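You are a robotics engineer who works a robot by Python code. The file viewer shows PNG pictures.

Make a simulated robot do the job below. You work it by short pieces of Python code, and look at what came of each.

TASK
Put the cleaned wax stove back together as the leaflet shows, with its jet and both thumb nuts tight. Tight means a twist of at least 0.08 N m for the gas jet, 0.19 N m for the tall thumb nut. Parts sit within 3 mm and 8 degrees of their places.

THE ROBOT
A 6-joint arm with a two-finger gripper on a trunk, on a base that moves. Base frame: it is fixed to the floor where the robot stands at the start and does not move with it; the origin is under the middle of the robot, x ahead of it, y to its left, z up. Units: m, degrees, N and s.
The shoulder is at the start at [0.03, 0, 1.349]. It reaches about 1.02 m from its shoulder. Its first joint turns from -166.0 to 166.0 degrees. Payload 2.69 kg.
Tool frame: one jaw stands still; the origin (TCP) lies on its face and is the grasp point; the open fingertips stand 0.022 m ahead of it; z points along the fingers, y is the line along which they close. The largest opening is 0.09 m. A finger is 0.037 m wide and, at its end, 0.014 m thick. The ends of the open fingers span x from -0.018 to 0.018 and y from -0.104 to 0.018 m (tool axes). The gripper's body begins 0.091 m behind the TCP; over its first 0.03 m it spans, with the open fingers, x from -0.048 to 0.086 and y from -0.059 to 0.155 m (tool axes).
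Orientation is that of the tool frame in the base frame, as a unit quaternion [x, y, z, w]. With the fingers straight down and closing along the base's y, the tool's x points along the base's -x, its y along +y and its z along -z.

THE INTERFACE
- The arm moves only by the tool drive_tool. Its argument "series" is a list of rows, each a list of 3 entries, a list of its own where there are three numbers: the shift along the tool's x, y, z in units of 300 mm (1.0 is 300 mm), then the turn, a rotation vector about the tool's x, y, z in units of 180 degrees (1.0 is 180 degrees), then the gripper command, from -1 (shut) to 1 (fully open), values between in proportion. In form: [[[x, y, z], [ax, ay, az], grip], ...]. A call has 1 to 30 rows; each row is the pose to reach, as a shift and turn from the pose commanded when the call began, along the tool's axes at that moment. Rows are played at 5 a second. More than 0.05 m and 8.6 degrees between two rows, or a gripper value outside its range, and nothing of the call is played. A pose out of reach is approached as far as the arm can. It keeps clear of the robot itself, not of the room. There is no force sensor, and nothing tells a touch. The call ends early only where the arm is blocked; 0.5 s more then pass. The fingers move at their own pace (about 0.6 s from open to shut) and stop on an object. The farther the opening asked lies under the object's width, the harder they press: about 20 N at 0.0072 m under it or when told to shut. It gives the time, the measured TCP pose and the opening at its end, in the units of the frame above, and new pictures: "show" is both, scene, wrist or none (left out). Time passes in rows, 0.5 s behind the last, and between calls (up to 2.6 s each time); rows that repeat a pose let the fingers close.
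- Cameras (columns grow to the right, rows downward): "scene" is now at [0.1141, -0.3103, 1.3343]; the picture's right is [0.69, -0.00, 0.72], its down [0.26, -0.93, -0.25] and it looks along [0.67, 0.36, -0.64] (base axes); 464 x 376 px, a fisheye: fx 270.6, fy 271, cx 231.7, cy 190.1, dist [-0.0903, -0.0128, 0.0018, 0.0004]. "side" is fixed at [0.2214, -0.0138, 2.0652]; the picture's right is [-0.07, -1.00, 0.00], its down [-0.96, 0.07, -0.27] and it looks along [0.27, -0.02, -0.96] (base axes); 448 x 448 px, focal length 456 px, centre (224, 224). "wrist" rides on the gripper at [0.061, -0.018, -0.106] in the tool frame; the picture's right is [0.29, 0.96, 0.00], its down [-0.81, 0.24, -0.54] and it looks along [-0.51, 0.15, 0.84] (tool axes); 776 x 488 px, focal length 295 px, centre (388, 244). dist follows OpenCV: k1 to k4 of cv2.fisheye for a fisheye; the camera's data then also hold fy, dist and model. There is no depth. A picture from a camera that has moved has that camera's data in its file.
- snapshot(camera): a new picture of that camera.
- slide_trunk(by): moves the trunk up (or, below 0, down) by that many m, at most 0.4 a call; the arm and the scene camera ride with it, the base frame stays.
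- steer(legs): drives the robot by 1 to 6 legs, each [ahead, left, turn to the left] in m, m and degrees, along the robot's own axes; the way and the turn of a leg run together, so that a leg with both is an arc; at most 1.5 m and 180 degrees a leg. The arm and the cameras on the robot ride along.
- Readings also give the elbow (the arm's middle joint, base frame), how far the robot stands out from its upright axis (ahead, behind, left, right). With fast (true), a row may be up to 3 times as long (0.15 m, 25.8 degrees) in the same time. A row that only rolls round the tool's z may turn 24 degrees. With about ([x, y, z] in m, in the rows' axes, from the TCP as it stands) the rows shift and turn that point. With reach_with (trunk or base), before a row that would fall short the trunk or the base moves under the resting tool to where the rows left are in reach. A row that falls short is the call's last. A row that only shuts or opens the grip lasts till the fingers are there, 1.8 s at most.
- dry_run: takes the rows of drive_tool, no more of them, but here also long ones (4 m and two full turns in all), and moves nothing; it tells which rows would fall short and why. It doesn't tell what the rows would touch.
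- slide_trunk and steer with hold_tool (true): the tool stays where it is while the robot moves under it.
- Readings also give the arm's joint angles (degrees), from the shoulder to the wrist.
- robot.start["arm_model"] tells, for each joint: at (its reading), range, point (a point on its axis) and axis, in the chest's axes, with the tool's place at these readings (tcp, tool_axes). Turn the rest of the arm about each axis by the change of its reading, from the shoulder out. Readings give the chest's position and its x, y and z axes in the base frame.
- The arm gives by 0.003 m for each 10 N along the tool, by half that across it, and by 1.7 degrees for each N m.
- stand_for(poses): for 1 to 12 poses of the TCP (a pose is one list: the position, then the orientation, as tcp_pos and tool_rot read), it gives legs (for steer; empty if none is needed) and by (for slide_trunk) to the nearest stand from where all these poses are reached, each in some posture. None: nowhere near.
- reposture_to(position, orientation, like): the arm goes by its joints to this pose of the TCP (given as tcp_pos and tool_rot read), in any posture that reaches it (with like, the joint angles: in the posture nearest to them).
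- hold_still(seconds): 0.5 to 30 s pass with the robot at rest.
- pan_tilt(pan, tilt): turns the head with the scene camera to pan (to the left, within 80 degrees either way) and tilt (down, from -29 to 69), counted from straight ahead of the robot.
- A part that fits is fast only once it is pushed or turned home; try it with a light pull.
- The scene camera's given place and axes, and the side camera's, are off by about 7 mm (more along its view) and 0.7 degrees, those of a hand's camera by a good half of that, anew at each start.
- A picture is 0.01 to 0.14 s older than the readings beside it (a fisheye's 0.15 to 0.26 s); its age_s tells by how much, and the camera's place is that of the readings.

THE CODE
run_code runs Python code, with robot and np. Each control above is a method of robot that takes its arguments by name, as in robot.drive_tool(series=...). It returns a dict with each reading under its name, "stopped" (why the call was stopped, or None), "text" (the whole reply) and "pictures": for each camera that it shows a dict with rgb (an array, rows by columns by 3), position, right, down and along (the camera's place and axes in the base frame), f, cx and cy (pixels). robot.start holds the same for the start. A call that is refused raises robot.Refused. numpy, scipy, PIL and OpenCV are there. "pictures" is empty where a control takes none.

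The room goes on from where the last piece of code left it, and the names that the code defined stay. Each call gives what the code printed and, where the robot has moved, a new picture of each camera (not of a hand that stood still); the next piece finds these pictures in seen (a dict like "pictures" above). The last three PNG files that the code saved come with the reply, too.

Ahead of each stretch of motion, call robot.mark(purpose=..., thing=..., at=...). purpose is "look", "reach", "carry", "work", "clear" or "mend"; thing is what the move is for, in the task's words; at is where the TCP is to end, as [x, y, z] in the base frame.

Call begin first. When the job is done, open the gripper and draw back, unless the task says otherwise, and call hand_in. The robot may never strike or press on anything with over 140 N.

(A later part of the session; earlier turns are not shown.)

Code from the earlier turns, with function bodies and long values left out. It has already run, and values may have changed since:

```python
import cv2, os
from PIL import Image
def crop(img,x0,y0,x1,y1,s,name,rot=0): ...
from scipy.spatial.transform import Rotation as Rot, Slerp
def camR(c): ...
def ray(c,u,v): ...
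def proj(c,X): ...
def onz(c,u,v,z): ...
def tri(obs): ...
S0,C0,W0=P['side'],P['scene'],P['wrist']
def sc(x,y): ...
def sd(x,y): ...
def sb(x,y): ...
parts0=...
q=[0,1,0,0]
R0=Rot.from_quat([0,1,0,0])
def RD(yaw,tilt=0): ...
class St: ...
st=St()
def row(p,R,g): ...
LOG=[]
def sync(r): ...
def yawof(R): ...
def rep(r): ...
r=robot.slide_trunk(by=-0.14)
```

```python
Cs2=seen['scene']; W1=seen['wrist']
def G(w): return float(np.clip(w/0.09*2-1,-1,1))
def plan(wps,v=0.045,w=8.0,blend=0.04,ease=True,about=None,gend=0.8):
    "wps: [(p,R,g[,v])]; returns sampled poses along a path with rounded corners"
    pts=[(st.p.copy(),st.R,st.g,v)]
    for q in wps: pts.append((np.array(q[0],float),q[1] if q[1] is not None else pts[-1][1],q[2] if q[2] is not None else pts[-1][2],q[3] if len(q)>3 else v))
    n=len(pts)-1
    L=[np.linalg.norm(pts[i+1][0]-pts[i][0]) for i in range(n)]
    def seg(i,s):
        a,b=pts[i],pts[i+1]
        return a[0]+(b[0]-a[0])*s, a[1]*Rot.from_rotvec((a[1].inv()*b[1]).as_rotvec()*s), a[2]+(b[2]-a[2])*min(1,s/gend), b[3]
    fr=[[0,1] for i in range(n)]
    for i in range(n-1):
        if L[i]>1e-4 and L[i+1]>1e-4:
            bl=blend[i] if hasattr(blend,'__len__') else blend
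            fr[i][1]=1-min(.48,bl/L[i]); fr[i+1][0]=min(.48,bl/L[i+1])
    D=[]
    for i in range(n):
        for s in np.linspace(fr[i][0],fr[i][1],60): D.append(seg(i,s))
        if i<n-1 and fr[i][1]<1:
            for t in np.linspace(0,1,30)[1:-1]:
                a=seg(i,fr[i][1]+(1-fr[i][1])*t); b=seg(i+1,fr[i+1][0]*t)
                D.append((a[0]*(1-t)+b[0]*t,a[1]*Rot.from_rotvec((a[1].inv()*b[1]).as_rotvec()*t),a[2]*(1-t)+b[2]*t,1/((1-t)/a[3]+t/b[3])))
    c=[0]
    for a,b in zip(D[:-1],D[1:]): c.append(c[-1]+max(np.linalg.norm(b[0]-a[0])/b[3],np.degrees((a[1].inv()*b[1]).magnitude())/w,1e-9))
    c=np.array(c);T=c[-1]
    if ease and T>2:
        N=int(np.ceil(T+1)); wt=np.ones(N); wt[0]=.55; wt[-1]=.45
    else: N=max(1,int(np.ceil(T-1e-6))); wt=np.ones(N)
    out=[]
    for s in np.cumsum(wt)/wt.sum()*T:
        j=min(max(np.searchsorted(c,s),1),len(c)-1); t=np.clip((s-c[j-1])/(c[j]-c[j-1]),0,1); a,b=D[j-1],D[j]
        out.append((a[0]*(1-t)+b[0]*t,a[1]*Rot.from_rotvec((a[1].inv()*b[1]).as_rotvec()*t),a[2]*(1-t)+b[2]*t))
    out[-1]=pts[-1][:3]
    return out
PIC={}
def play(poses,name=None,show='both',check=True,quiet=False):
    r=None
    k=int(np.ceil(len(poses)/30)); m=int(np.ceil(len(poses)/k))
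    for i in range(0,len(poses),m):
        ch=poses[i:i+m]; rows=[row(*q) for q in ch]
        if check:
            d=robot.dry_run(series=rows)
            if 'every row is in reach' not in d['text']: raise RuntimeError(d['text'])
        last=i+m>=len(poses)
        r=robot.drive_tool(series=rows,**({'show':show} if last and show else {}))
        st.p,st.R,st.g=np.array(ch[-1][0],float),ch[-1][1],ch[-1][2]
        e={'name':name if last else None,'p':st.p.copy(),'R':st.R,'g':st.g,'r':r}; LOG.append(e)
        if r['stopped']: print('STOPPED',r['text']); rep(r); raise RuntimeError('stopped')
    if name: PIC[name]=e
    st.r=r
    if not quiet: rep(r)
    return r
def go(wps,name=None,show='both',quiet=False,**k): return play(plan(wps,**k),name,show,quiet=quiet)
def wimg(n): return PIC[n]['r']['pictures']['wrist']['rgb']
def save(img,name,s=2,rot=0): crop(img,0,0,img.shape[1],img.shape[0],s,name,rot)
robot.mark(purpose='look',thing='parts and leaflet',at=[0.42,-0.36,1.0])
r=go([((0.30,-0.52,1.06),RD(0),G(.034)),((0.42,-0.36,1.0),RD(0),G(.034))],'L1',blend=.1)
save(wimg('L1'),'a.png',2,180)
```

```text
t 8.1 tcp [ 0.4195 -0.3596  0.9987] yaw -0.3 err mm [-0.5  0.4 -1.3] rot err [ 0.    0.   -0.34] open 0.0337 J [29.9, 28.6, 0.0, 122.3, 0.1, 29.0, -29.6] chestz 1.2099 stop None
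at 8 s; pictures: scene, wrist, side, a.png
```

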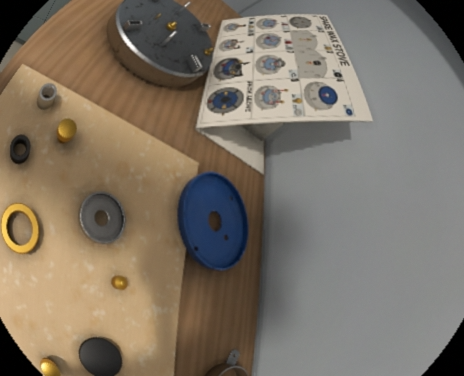

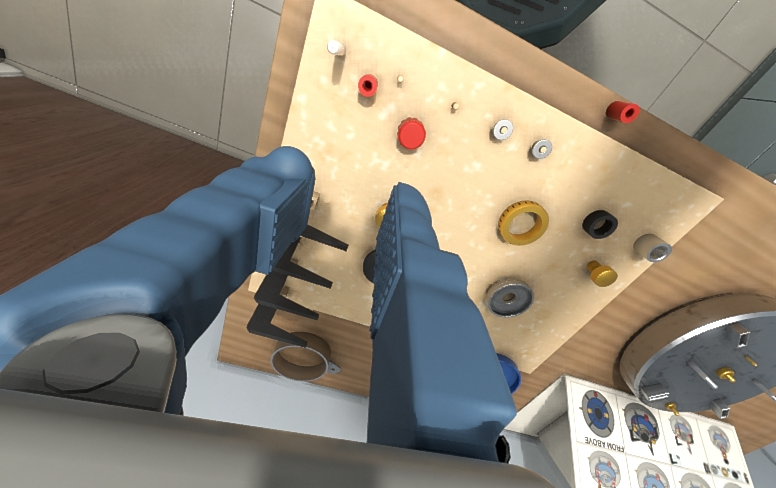

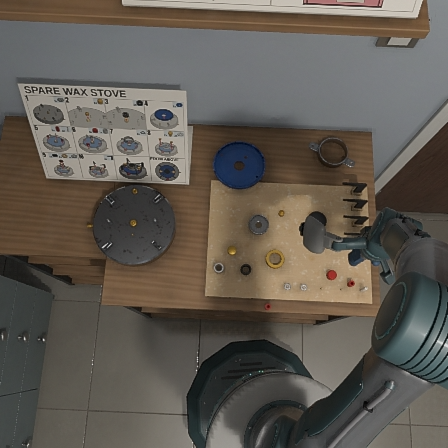

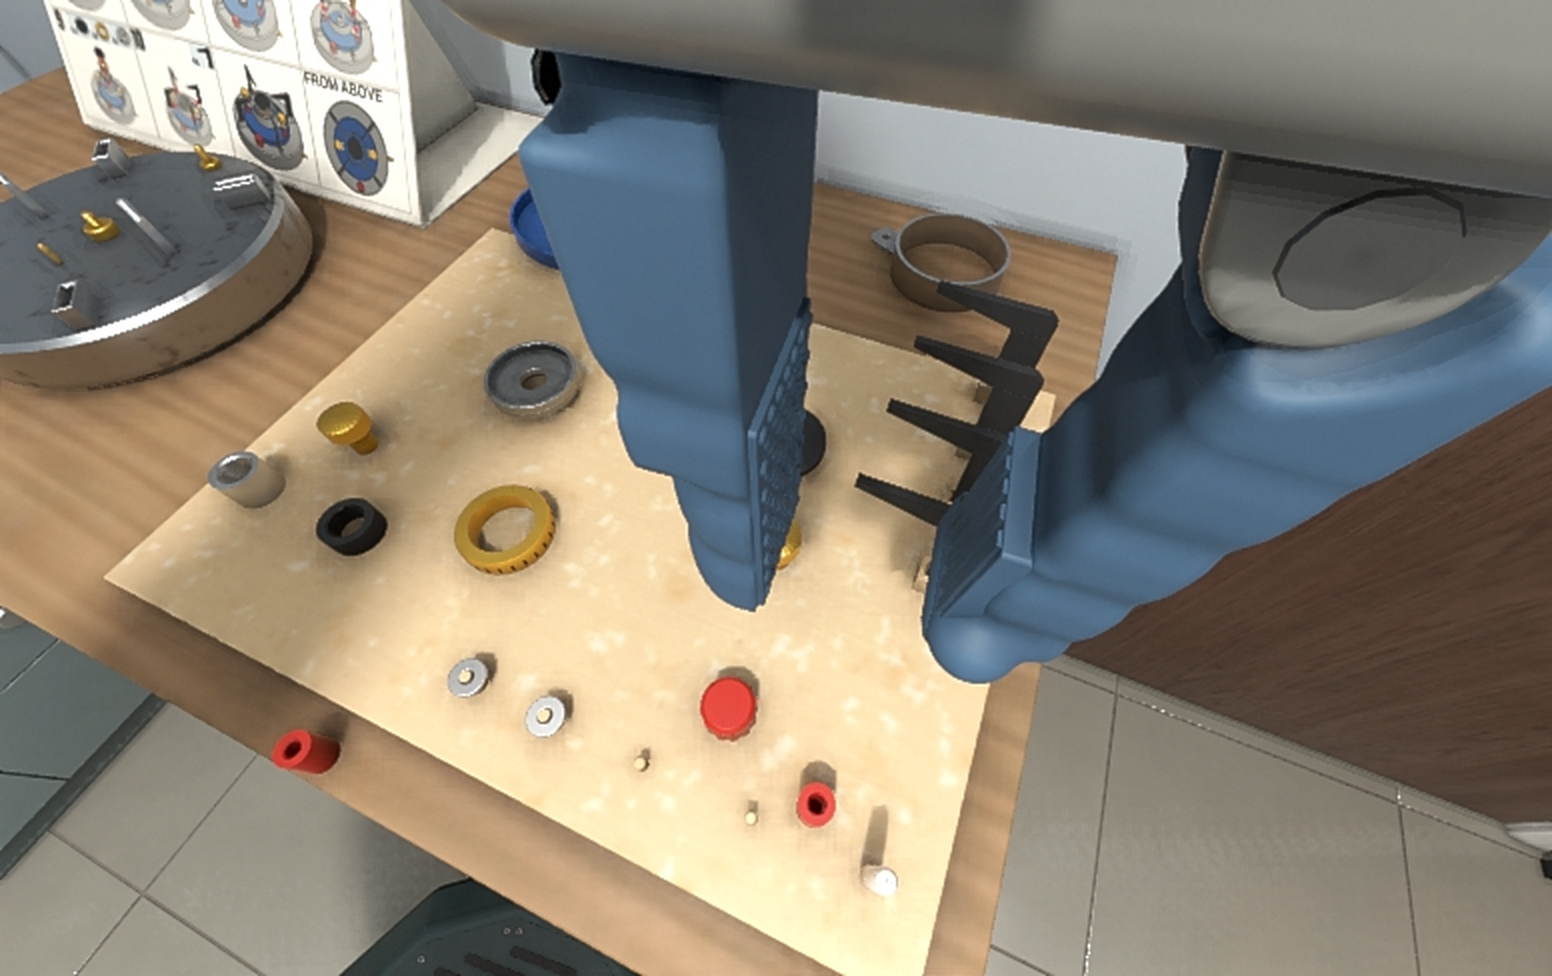

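```python
e=PIC['L1']; c=e['r']['pictures']['wrist']; Rm=Rot.from_quat(e['r']['tool_rot'])
camT0=Rm.inv().apply(c['position']-np.array(e['r']['tcp_pos'])); camRt0=Rm.inv().as_matrix()@camR(c)
print(camT0,camRt0.T,c['f'])
print({a:b for a,b in e['r']['pictures']['scene'].items() if a!='rgb'})
CAL={'t':camT0.copy(),'R':camRt0.copy(),'f':294.6}
def camat(p,R,rgb=None):
    M=R.as_matrix()@CAL['R']; return {'position':np.array(p)+R.apply(CAL['t']),'right':M[:,0],'down':M[:,1],'along':M[:,2],'f':CAL['f'],'cx':387.5,'cy':243.5,'rgb':rgb}
def wc(n): e=PIC[n]; return camat(e['p'],e['R'],wimg(n))
im=wimg('L1').astype(int)
mask=np.zeros(im.shape[:2],np.uint8)
cv2.fillPoly(mask,[np.array([(0,292),(150,215),(245,160),(290,145),(316,170),(305,225),(265,275),(190,345),(185,415),(368,440),(370,300),(385,215),(400,182),(425,195),(440,250),(465,255),(470,300),(516,412),(510,465),(560,488),(0,488)])],1)
LF=np.array([[0.9174,0.4578,1.06],[0.8643,0.0327,1.06],[0.7162,0.0523,0.795],[0.7668,0.4811,0.795]])
a,b=np.meshgrid(np.linspace(.02,.98,24),np.linspace(.1,.97,16)); a=a.ravel()[:,None];b=b.ravel()[:,None]
LP=LF[0]+a*(LF[1]-LF[0])+b*(LF[3]-LF[0])
nL=np.cross(LF[1]-LF[0],LF[3]-LF[0]);nL/=np.linalg.norm(nL); nL*=-np.sign(nL[0]); print(nL)
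res=[]
rng=np.random.default_rng(0)
for i in range(30000):
    p=np.array([rng.uniform(.55,.8),rng.uniform(.1,.4),rng.uniform(.95,1.15)]); yaw=rng.uniform(-30,40); tilt=rng.uniform(15,75)
    if (p-LF[0])@nL<.085: continue
    cc=camat(p,RD(yaw,tilt)); uv=proj(cc,LP)
    ins=(uv[:,0]>2)&(uv[:,0]<773)&(uv[:,1]>2)&(uv[:,1]<485)
    ui=np.clip(uv,0,[775,487]).astype(int); vis=ins&(mask[ui[:,1],ui[:,0]]==0)
    g=uv.reshape(16,24,2); sx=np.linalg.norm(np.diff(g,axis=1),axis=2)/18; sy=np.linalg.norm(np.diff(g,axis=0),axis=2)/17.7
    s=np.minimum(sx[:-1],sy[:,:-1]); 
    res.append((vis.mean(),np.percentile(s,15),s.mean(),*p,yaw,tilt))
res=np.array(res)
for th in (.99,.95,.9,.8):
    q=res[res[:,0]>=th]; print(th,q[np.argsort(-q[:,1])[:3]])
```

```text
[ 0.0595 -0.0193 -0.1061] [[ 0.2894  0.9572  0.0002]
 [-0.8079  0.2444 -0.5362]
 [-0.5133  0.1551  0.8441]] 294.6
{'position': array([ 0.4801, -0.2123,  1.1059]), 'right': array([ 0.6886, -0.0045,  0.7251]), 'down': array([ 0.2587, -0.9326, -0.2515]), 'along': array([ 0.6774,  0.3608, -0.641 ]), 'f': 270.6, 'cx': 231.7, 'cy': 190.1, 'fy': 271.0, 'dist': array([-0.0903, -0.0128,  0.0018,  0.0004]), 'model': 'fisheye', 'age_s': 0.234}
[-0.8603  0.1075  0.4984]
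0.99 []
0.95 [[  0.9557   0.902    0.9521   0.6835   0.1376   1.1284 -24.1574  28.2756]
 [  0.9583   0.848    0.92     0.6954   0.158    1.1243 -27.6749  22.5006]
 [  0.9557   0.8425   0.9127   0.6525   0.1839   1.1206 -22.6936  35.4685]]
0.9 [[  0.9036   0.9626   1.0018   0.6861   0.1672   1.0542 -18.9968  24.5549]
 [  0.9167   0.9523   1.0177   0.7178   0.1853   1.0884 -23.9215  23.2332]
 [  0.9036   0.9408   1.0411   0.7493   0.1035   1.0686 -13.2462  19.0735]]
0.8 [[  0.8099   1.2811   1.342    0.7458   0.1986   0.9977 -15.0372  27.167 ]
 [  0.8281   1.1972   1.2364   0.718    0.1419   0.9987 -15.7161  28.2637]
 [  0.8359   1.1751   1.2412   0.7184   0.2023   0.9983 -20.8958  24.1621]]
at 8 s; pictures: none, as the robot has not moved
```

```python
s=seen['side']; im=s['rgb'].copy()
crop(im,280,170,448,300,8,'a.png')
e=PIC['L1']
for n,t in {'tcp':(0,0,0),'scene':(-.06,.148,-.107),'wristcam':(.06,-.019,-.106),'b1':(-.048,.155,-.091),'b2':(.086,.155,-.091),'b3':(.086,-.059,-.091),'b4':(-.048,-.059,-.091)}.items():
    print(n,(proj(s,e['p']+e['R'].apply(t))[0]+.5-[280,170])*8)
crop(wimg('L1'),220,20,480,200,5,'b.png',180)
crop(wimg('L1'),470,90,776,430,4,'c.png',180)
```

```text
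tcp [669.6116 686.3108]
scene [213.4442 428.4041]
wristcam [892.6946 820.8268]
b1 [183.3973 487.6188]
b2 [242.3118 972.6131]
b3 [1037.5438  915.9743]
b4 [950.4042 434.9675]
at 8 s; pictures: a.png, b.png, c.png
```

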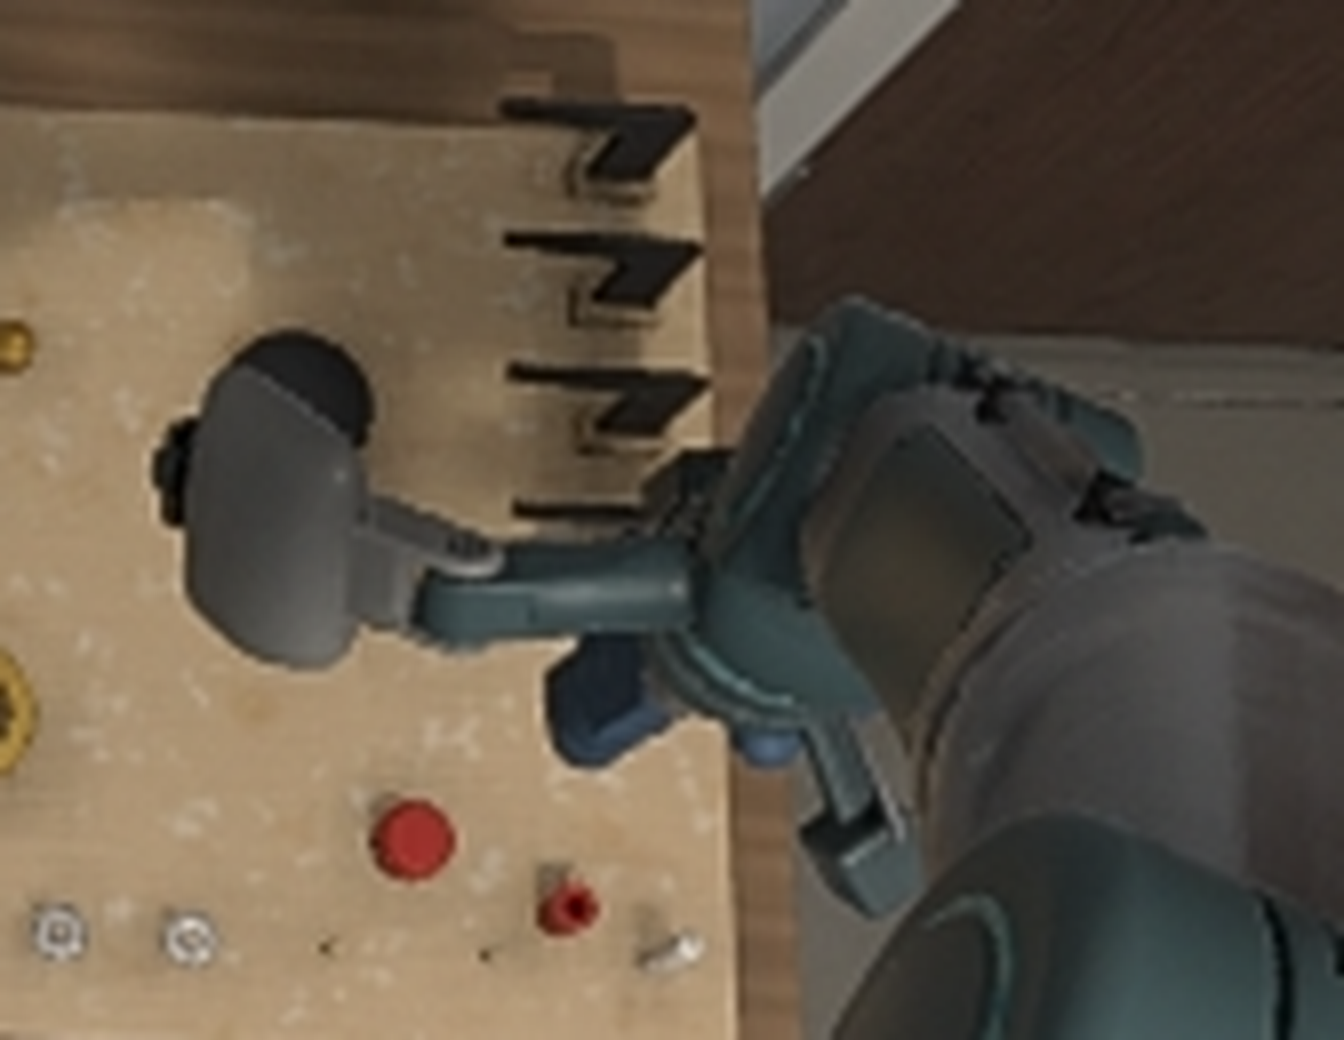

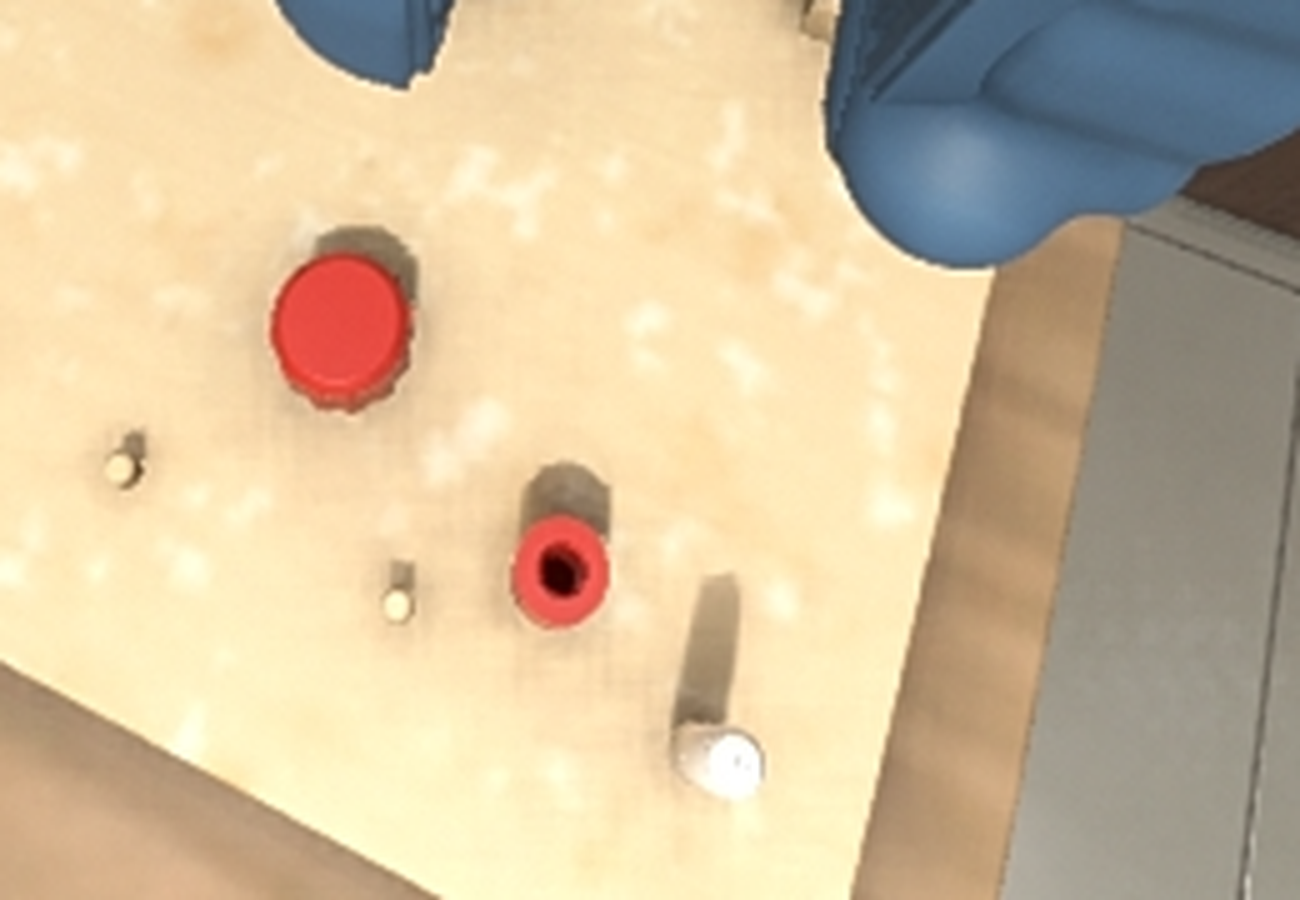

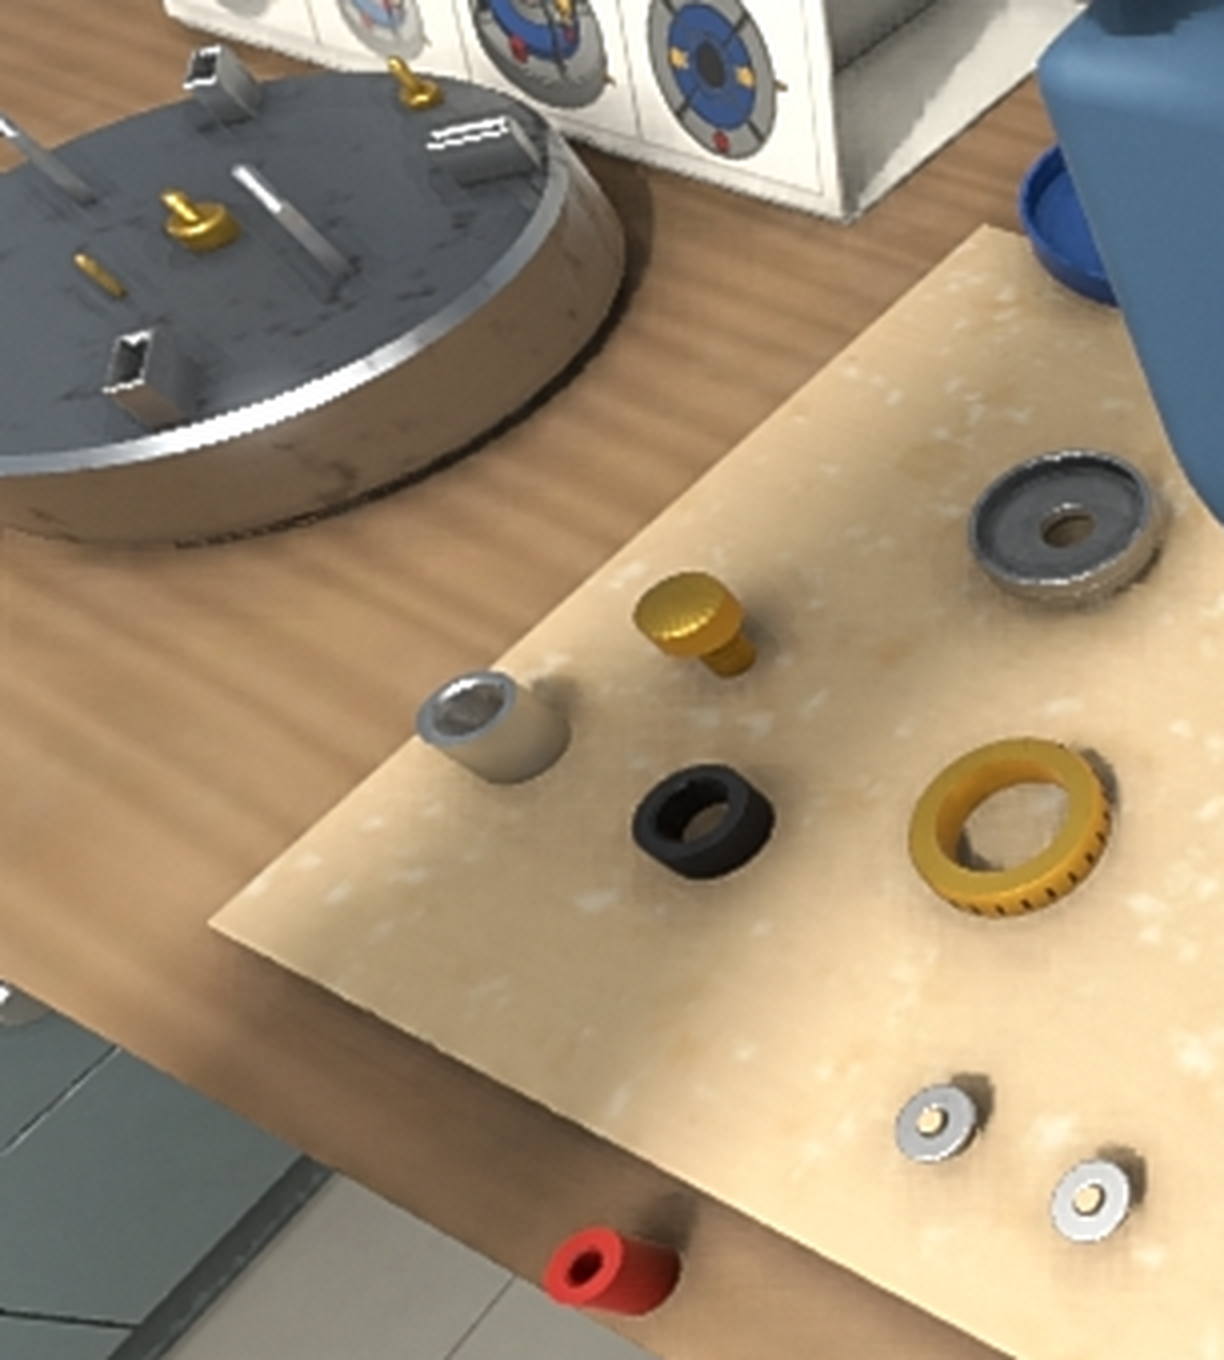

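```python
robot.mark(purpose='look',thing='leaflet',at=[0.745,0.20,1.0])
r=go([((0.60,0.10,1.0),RD(-10,8),None)],'L2')
r=go([((0.745,0.20,1.0),RD(-15,27),None)],'L3')
save(wimg('L2'),'a.png',2,180)
save(wimg('L3'),'b.png',2.4,180)
```

```text
t 11.6 tcp [0.602  0.0967 0.9992] yaw -10.2 err mm [ 2.  -3.3 -0.8] rot err [-0.1  -0.17 -0.25] open 0.0337 J [-24.1, 42.1, 0.0, 94.9, -8.0, 36.3, 40.6] chestz 1.2097 stop None
t 13.0 tcp [0.7497 0.1979 1.0003] yaw -15.1 err mm [ 4.7 -2.1  0.3] rot err [-0.09  0.42 -0.16] open 0.0337 J [-30.5, 59.8, 0.0, 61.8, -28.6, 42.6, 64.2] chestz 1.2088 stop None
at 13 s; pictures: scene, wrist, side, a.png, b.png
```

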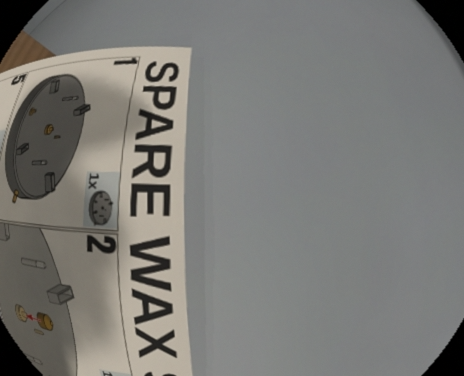

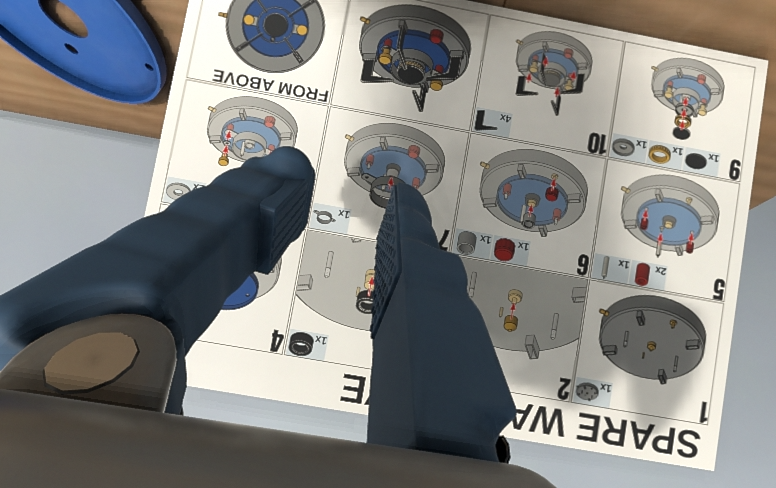

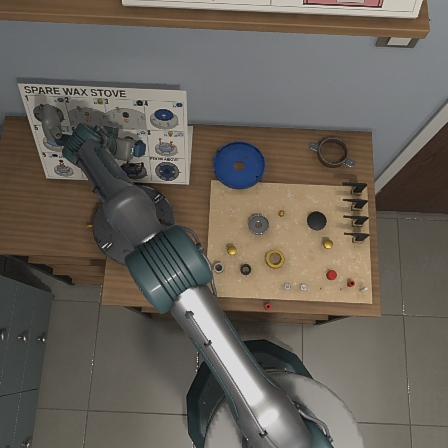

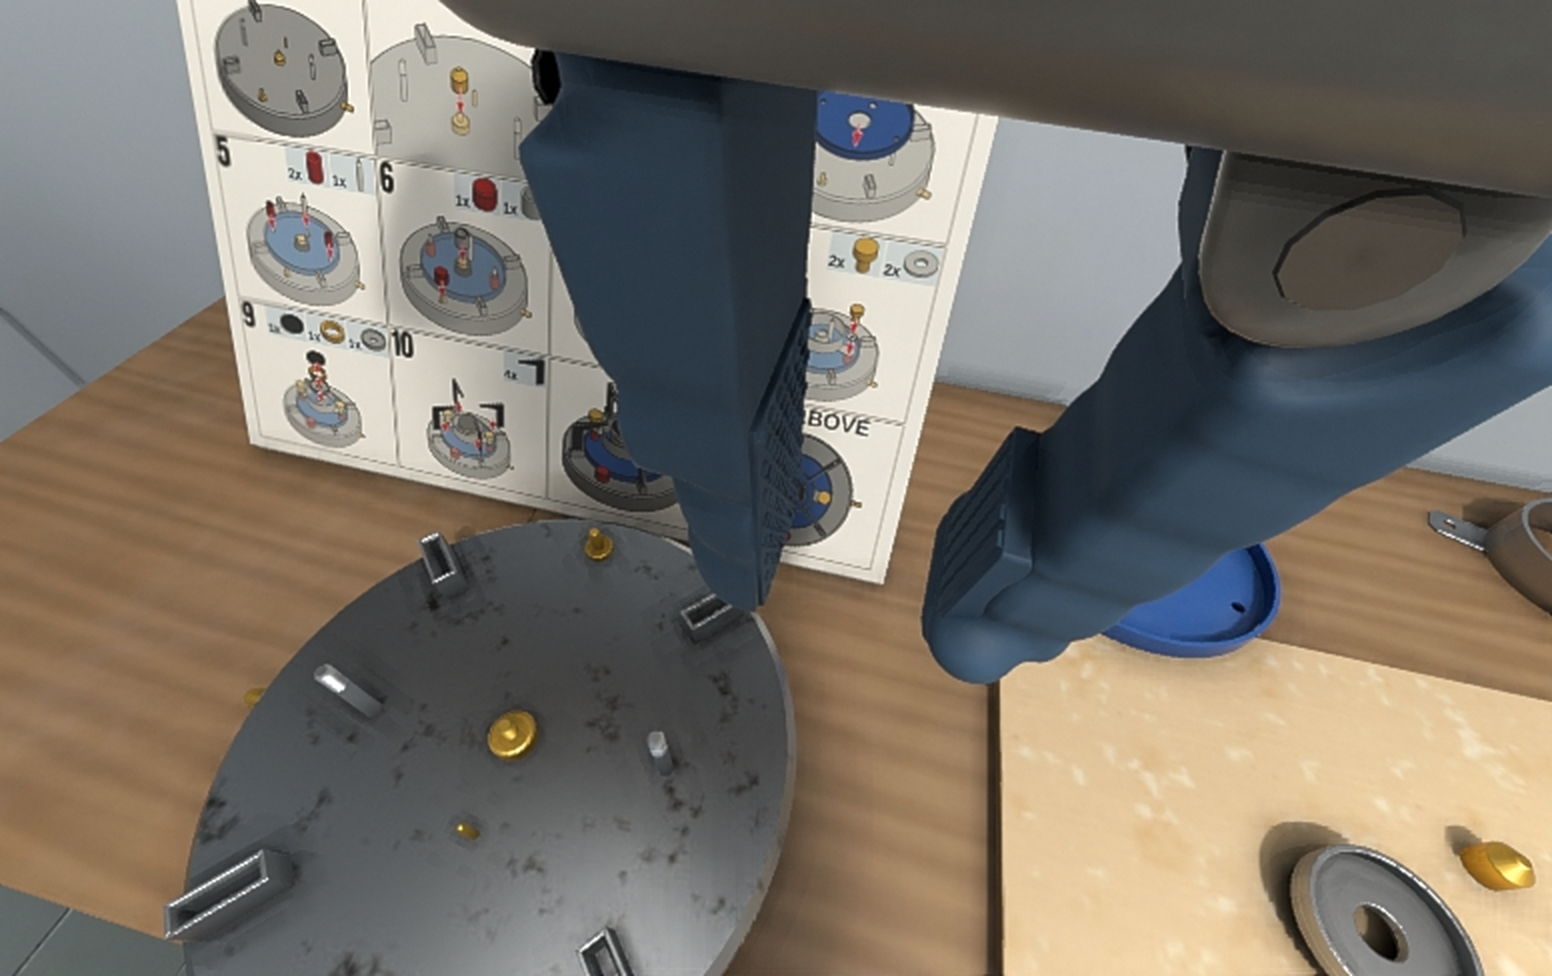

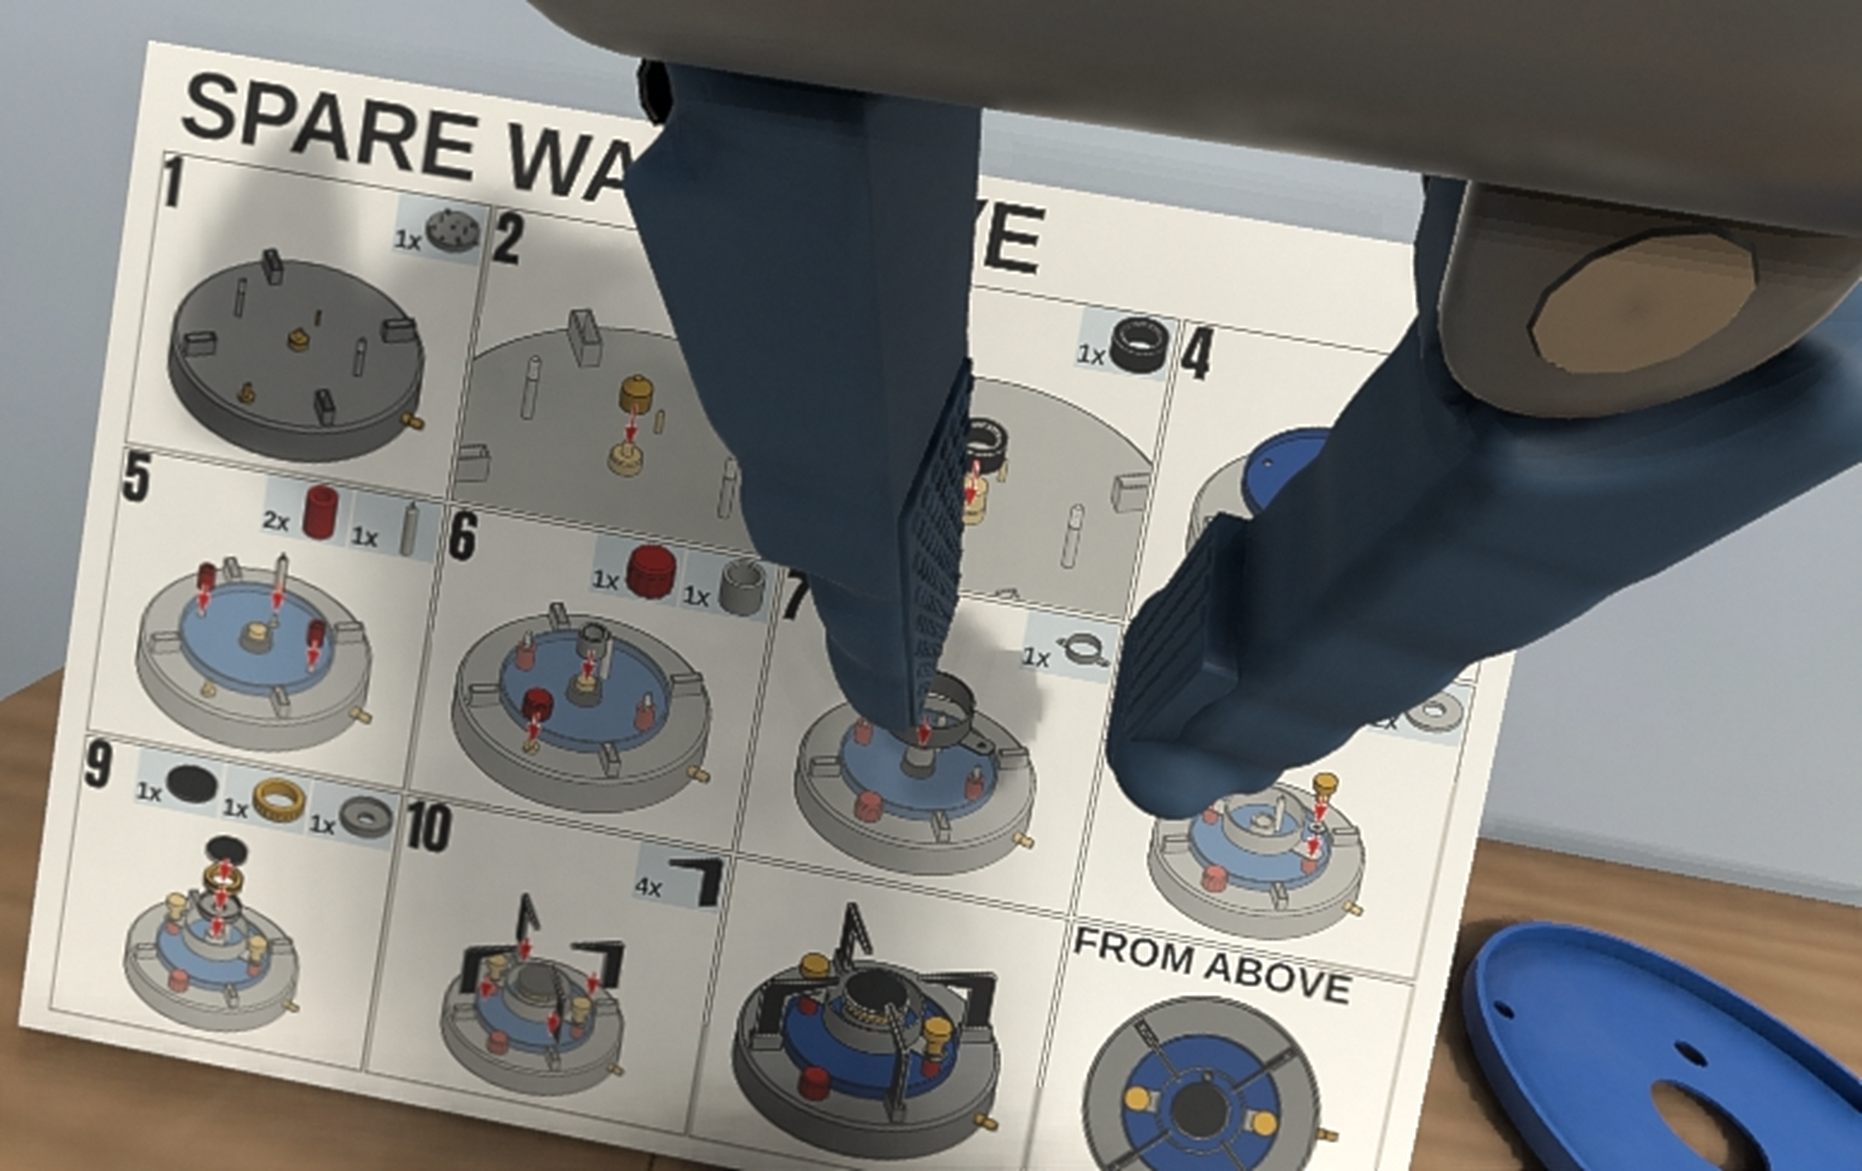

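```python
robot.mark(purpose='look',thing='leaflet',at=[0.745,0.20,1.0])
r=robot.pan_tilt(pan=5,tilt=45); rep(r); print(r['head pan, tilt'])
c=r['pictures']['scene']; Rm=Rot.from_quat(r['tool_rot'])
scT0=Rm.inv().apply(c['position']-np.array(r['tcp_pos'])); scR0=Rm.inv().as_matrix()@camR(c); print(scT0,scR0.T)
C3=c
save(c['rgb'],'a.png',3,90)
crop(wimg('L3'),330,0,730,140,4.5,'b.png',180)
crop(wimg('L3'),440,130,740,370,5.5,'c.png',180)
```

```text
t 14.8 tcp [0.7497 0.198  1.0001] yaw -15.0 err mm [ 4.7 -2.   0.1] rot err [-0.04  0.17 -0.03] open 0.0337 J [-30.5, 59.8, 0.0, 61.9, -28.7, 42.3, 64.4] chestz 1.2088 stop None
[4.9, 45.0]
[ 0.0076  0.0377 -0.077 ] [[-0.9962  0.0004  0.087 ]
 [-0.0618 -0.7073 -0.7042]
 [ 0.0613 -0.7069  0.7047]]
at 15 s; pictures: scene, wrist, side, a.png, b.png, c.png
```

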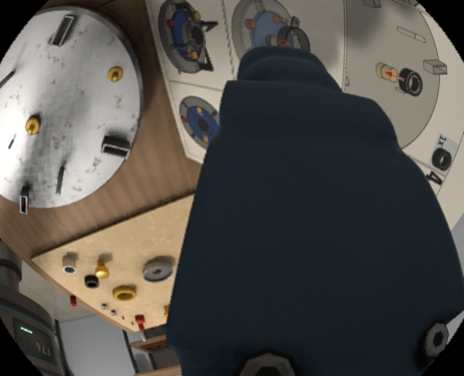

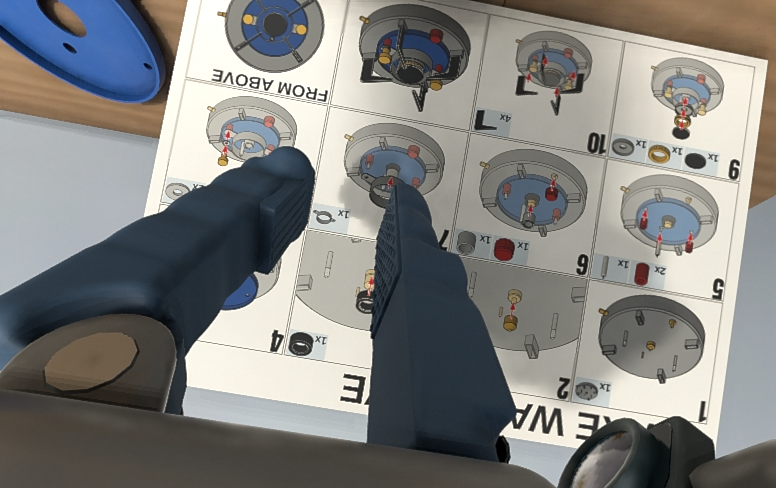

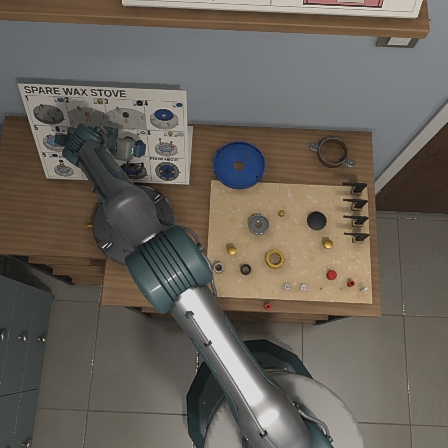

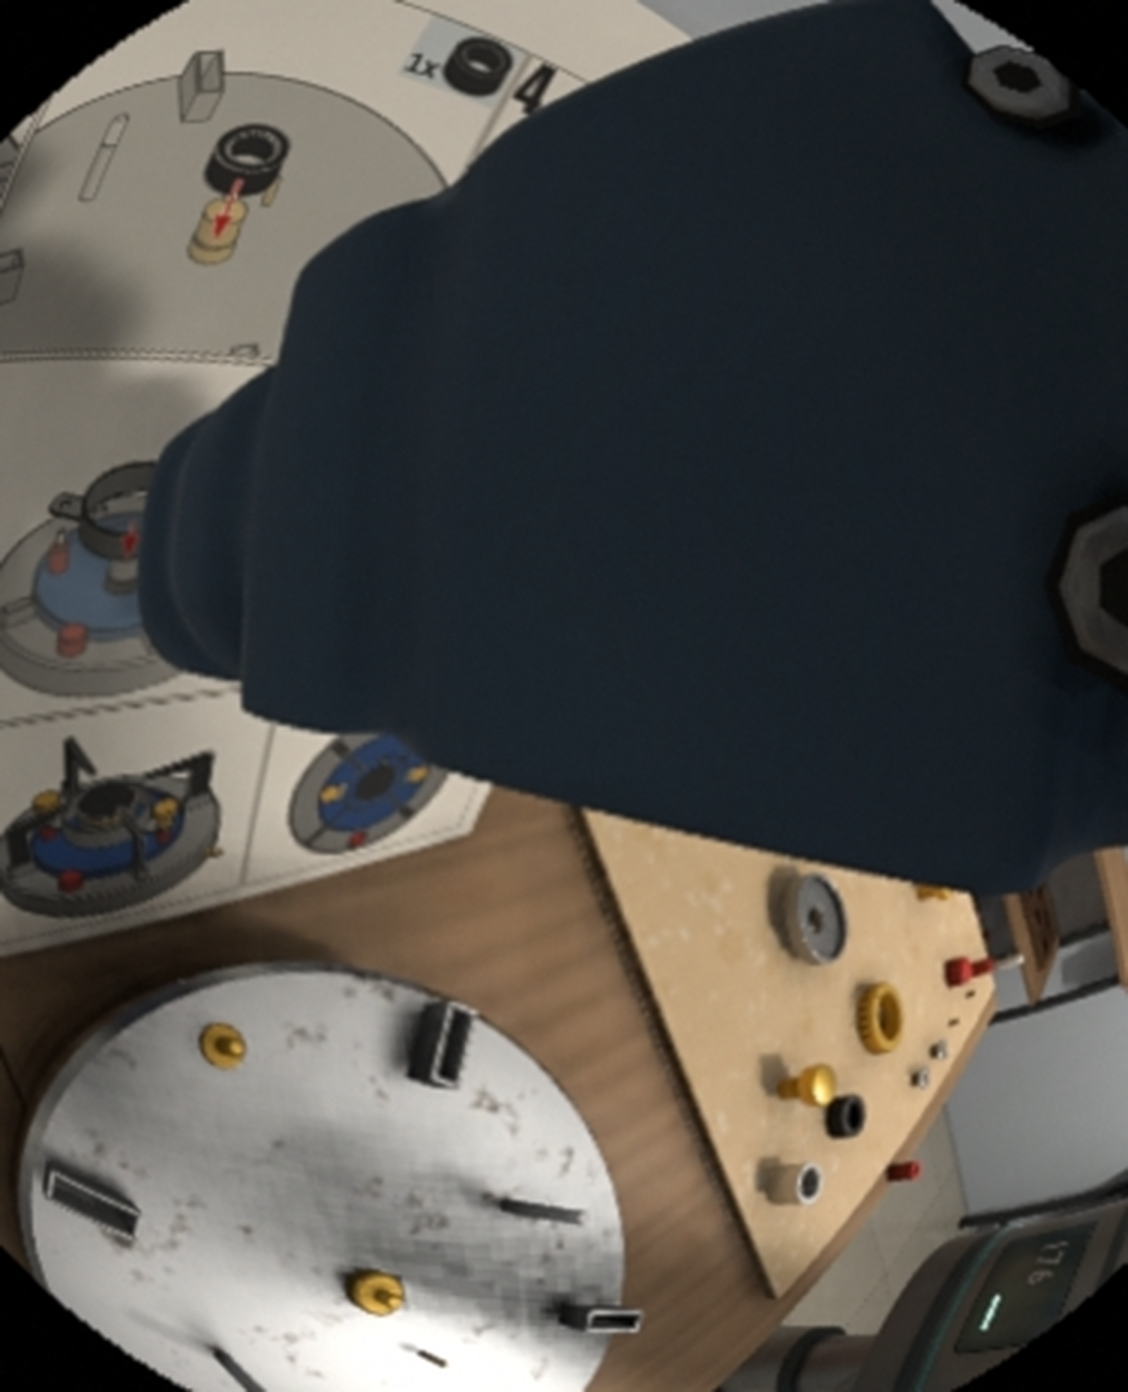

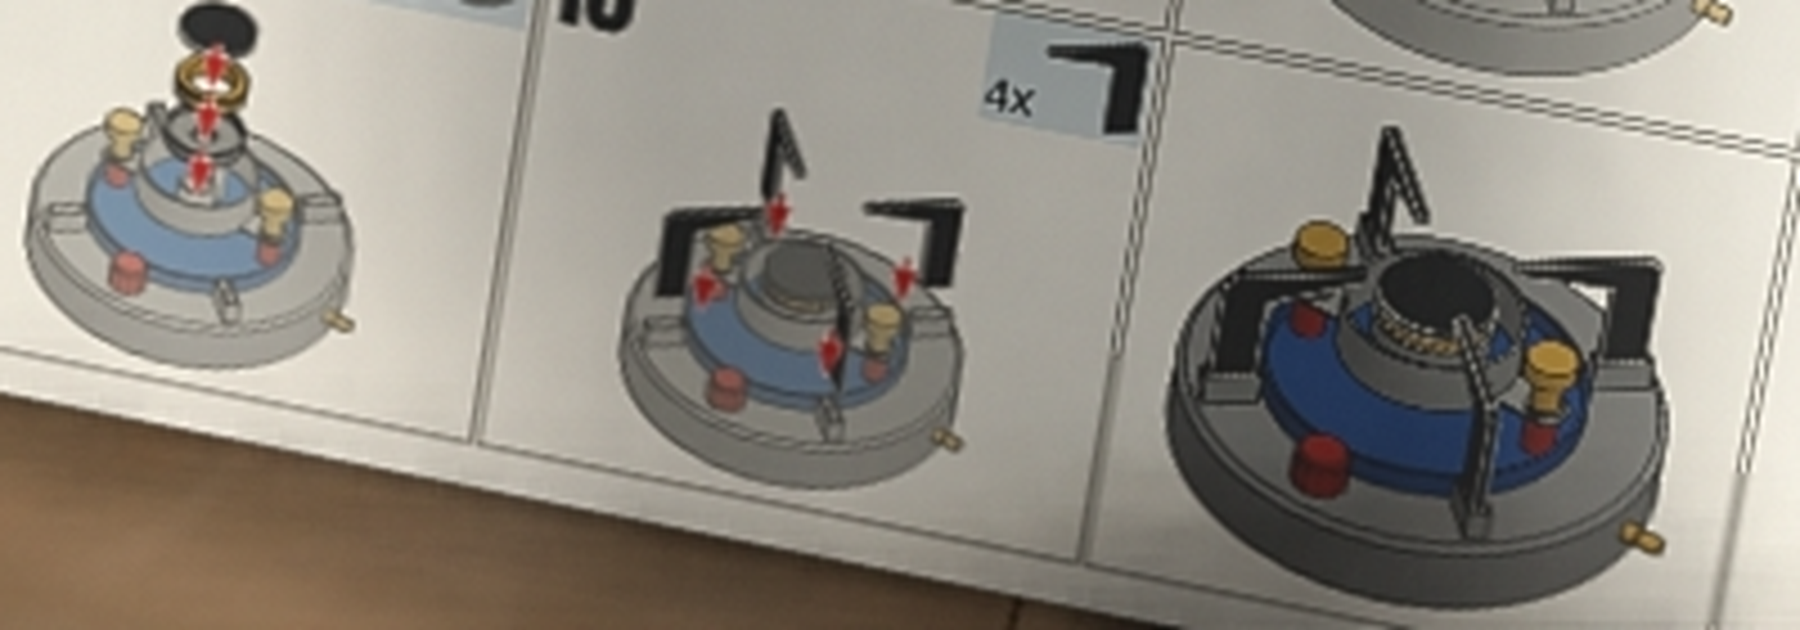

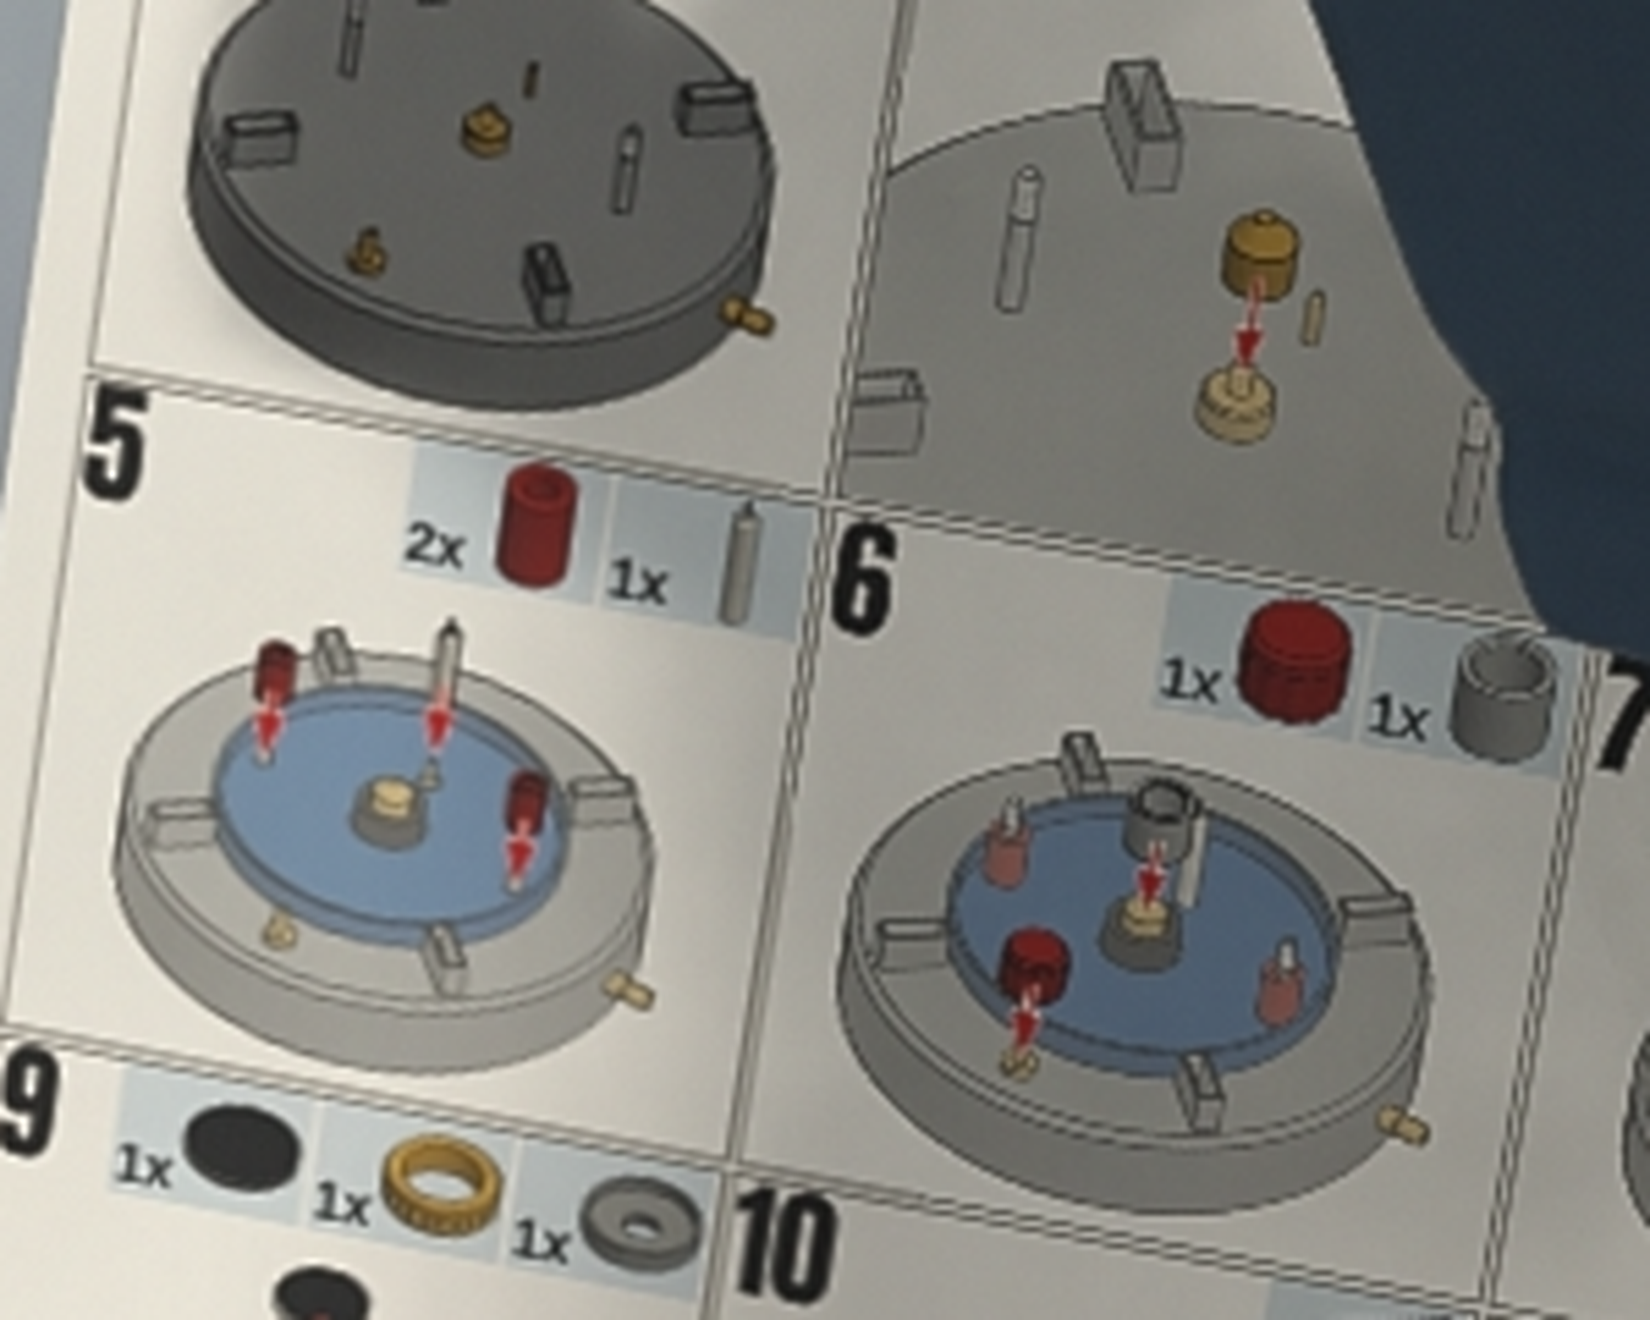

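```python
from PIL import ImageDraw
def tcam(): return camat([0,0,0],Rot.identity())
def view(img,box,s,name,marks=None,cam=None,lines=None,grid=0,gamma=1.0,gain=1.0):
    x0,y0,x1,y1=box
    a=img[y0:y1,x0:x1].astype(float)/255
    a=(np.clip(a*gain,0,1)**gamma*255).astype(np.uint8)
    im=Image.fromarray(a).resize((int((x1-x0)*s),int((y1-y0)*s)),Image.BICUBIC); d=ImageDraw.Draw(im)
    T=lambda uv:((uv[0]+.5-x0)*s,(uv[1]+.5-y0)*s)
    if grid:
        for u in range(-(-x0//grid)*grid,x1,grid):
            X=T((u,0))[0]; d.line([X,0,X,8],fill=(255,255,0)); d.text((X+2,8),str(u),fill=(255,255,0))
            for v in range(-(-y0//grid)*grid,y1,grid):
                Y=T((0,v))[1]; d.ellipse([X-1,Y-1,X+1,Y+1],fill=(255,255,0))
        for v in range(-(-y0//grid)*grid,y1,grid):
            Y=T((0,v))[1]; d.line([0,Y,8,Y],fill=(255,255,0)); d.text((10,Y-5),str(v),fill=(255,255,0))
    for L in (lines or []):
        uv=proj(cam,L) if np.shape(L)[1]==3 else np.array(L)
        d.line([T(q) for q in uv],fill=(0,255,0),width=1)
    for m in (marks or []):
        uv=proj(cam,m)[0] if len(m)==3 else m; X,Y=T(uv); d.line([X-5,Y,X+5,Y],fill=(255,0,255)); d.line([X,Y-5,X,Y+5],fill=(255,0,255))
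    if name: im.save(name)
    return im
def rect(y,z0=-.022,z1=.022,x=.0185): return np.array([(x,y,z0),(x,y,z1),(-x,y,z1),(-x,y,z0),(x,y,z0)])
view(wimg('L1'),(220,130,480,360),6,'a.png',cam=tcam(),lines=[rect(0),rect(-.0337)],marks=[(0,0,0)],grid=20,gamma=.7)
view(W1['rgb'],(20,90,240,300),6,'b.png',cam=tcam(),lines=[rect(-.09)],grid=20,gamma=.7)
```

```text
at 15 s; pictures: a.png, b.png
```

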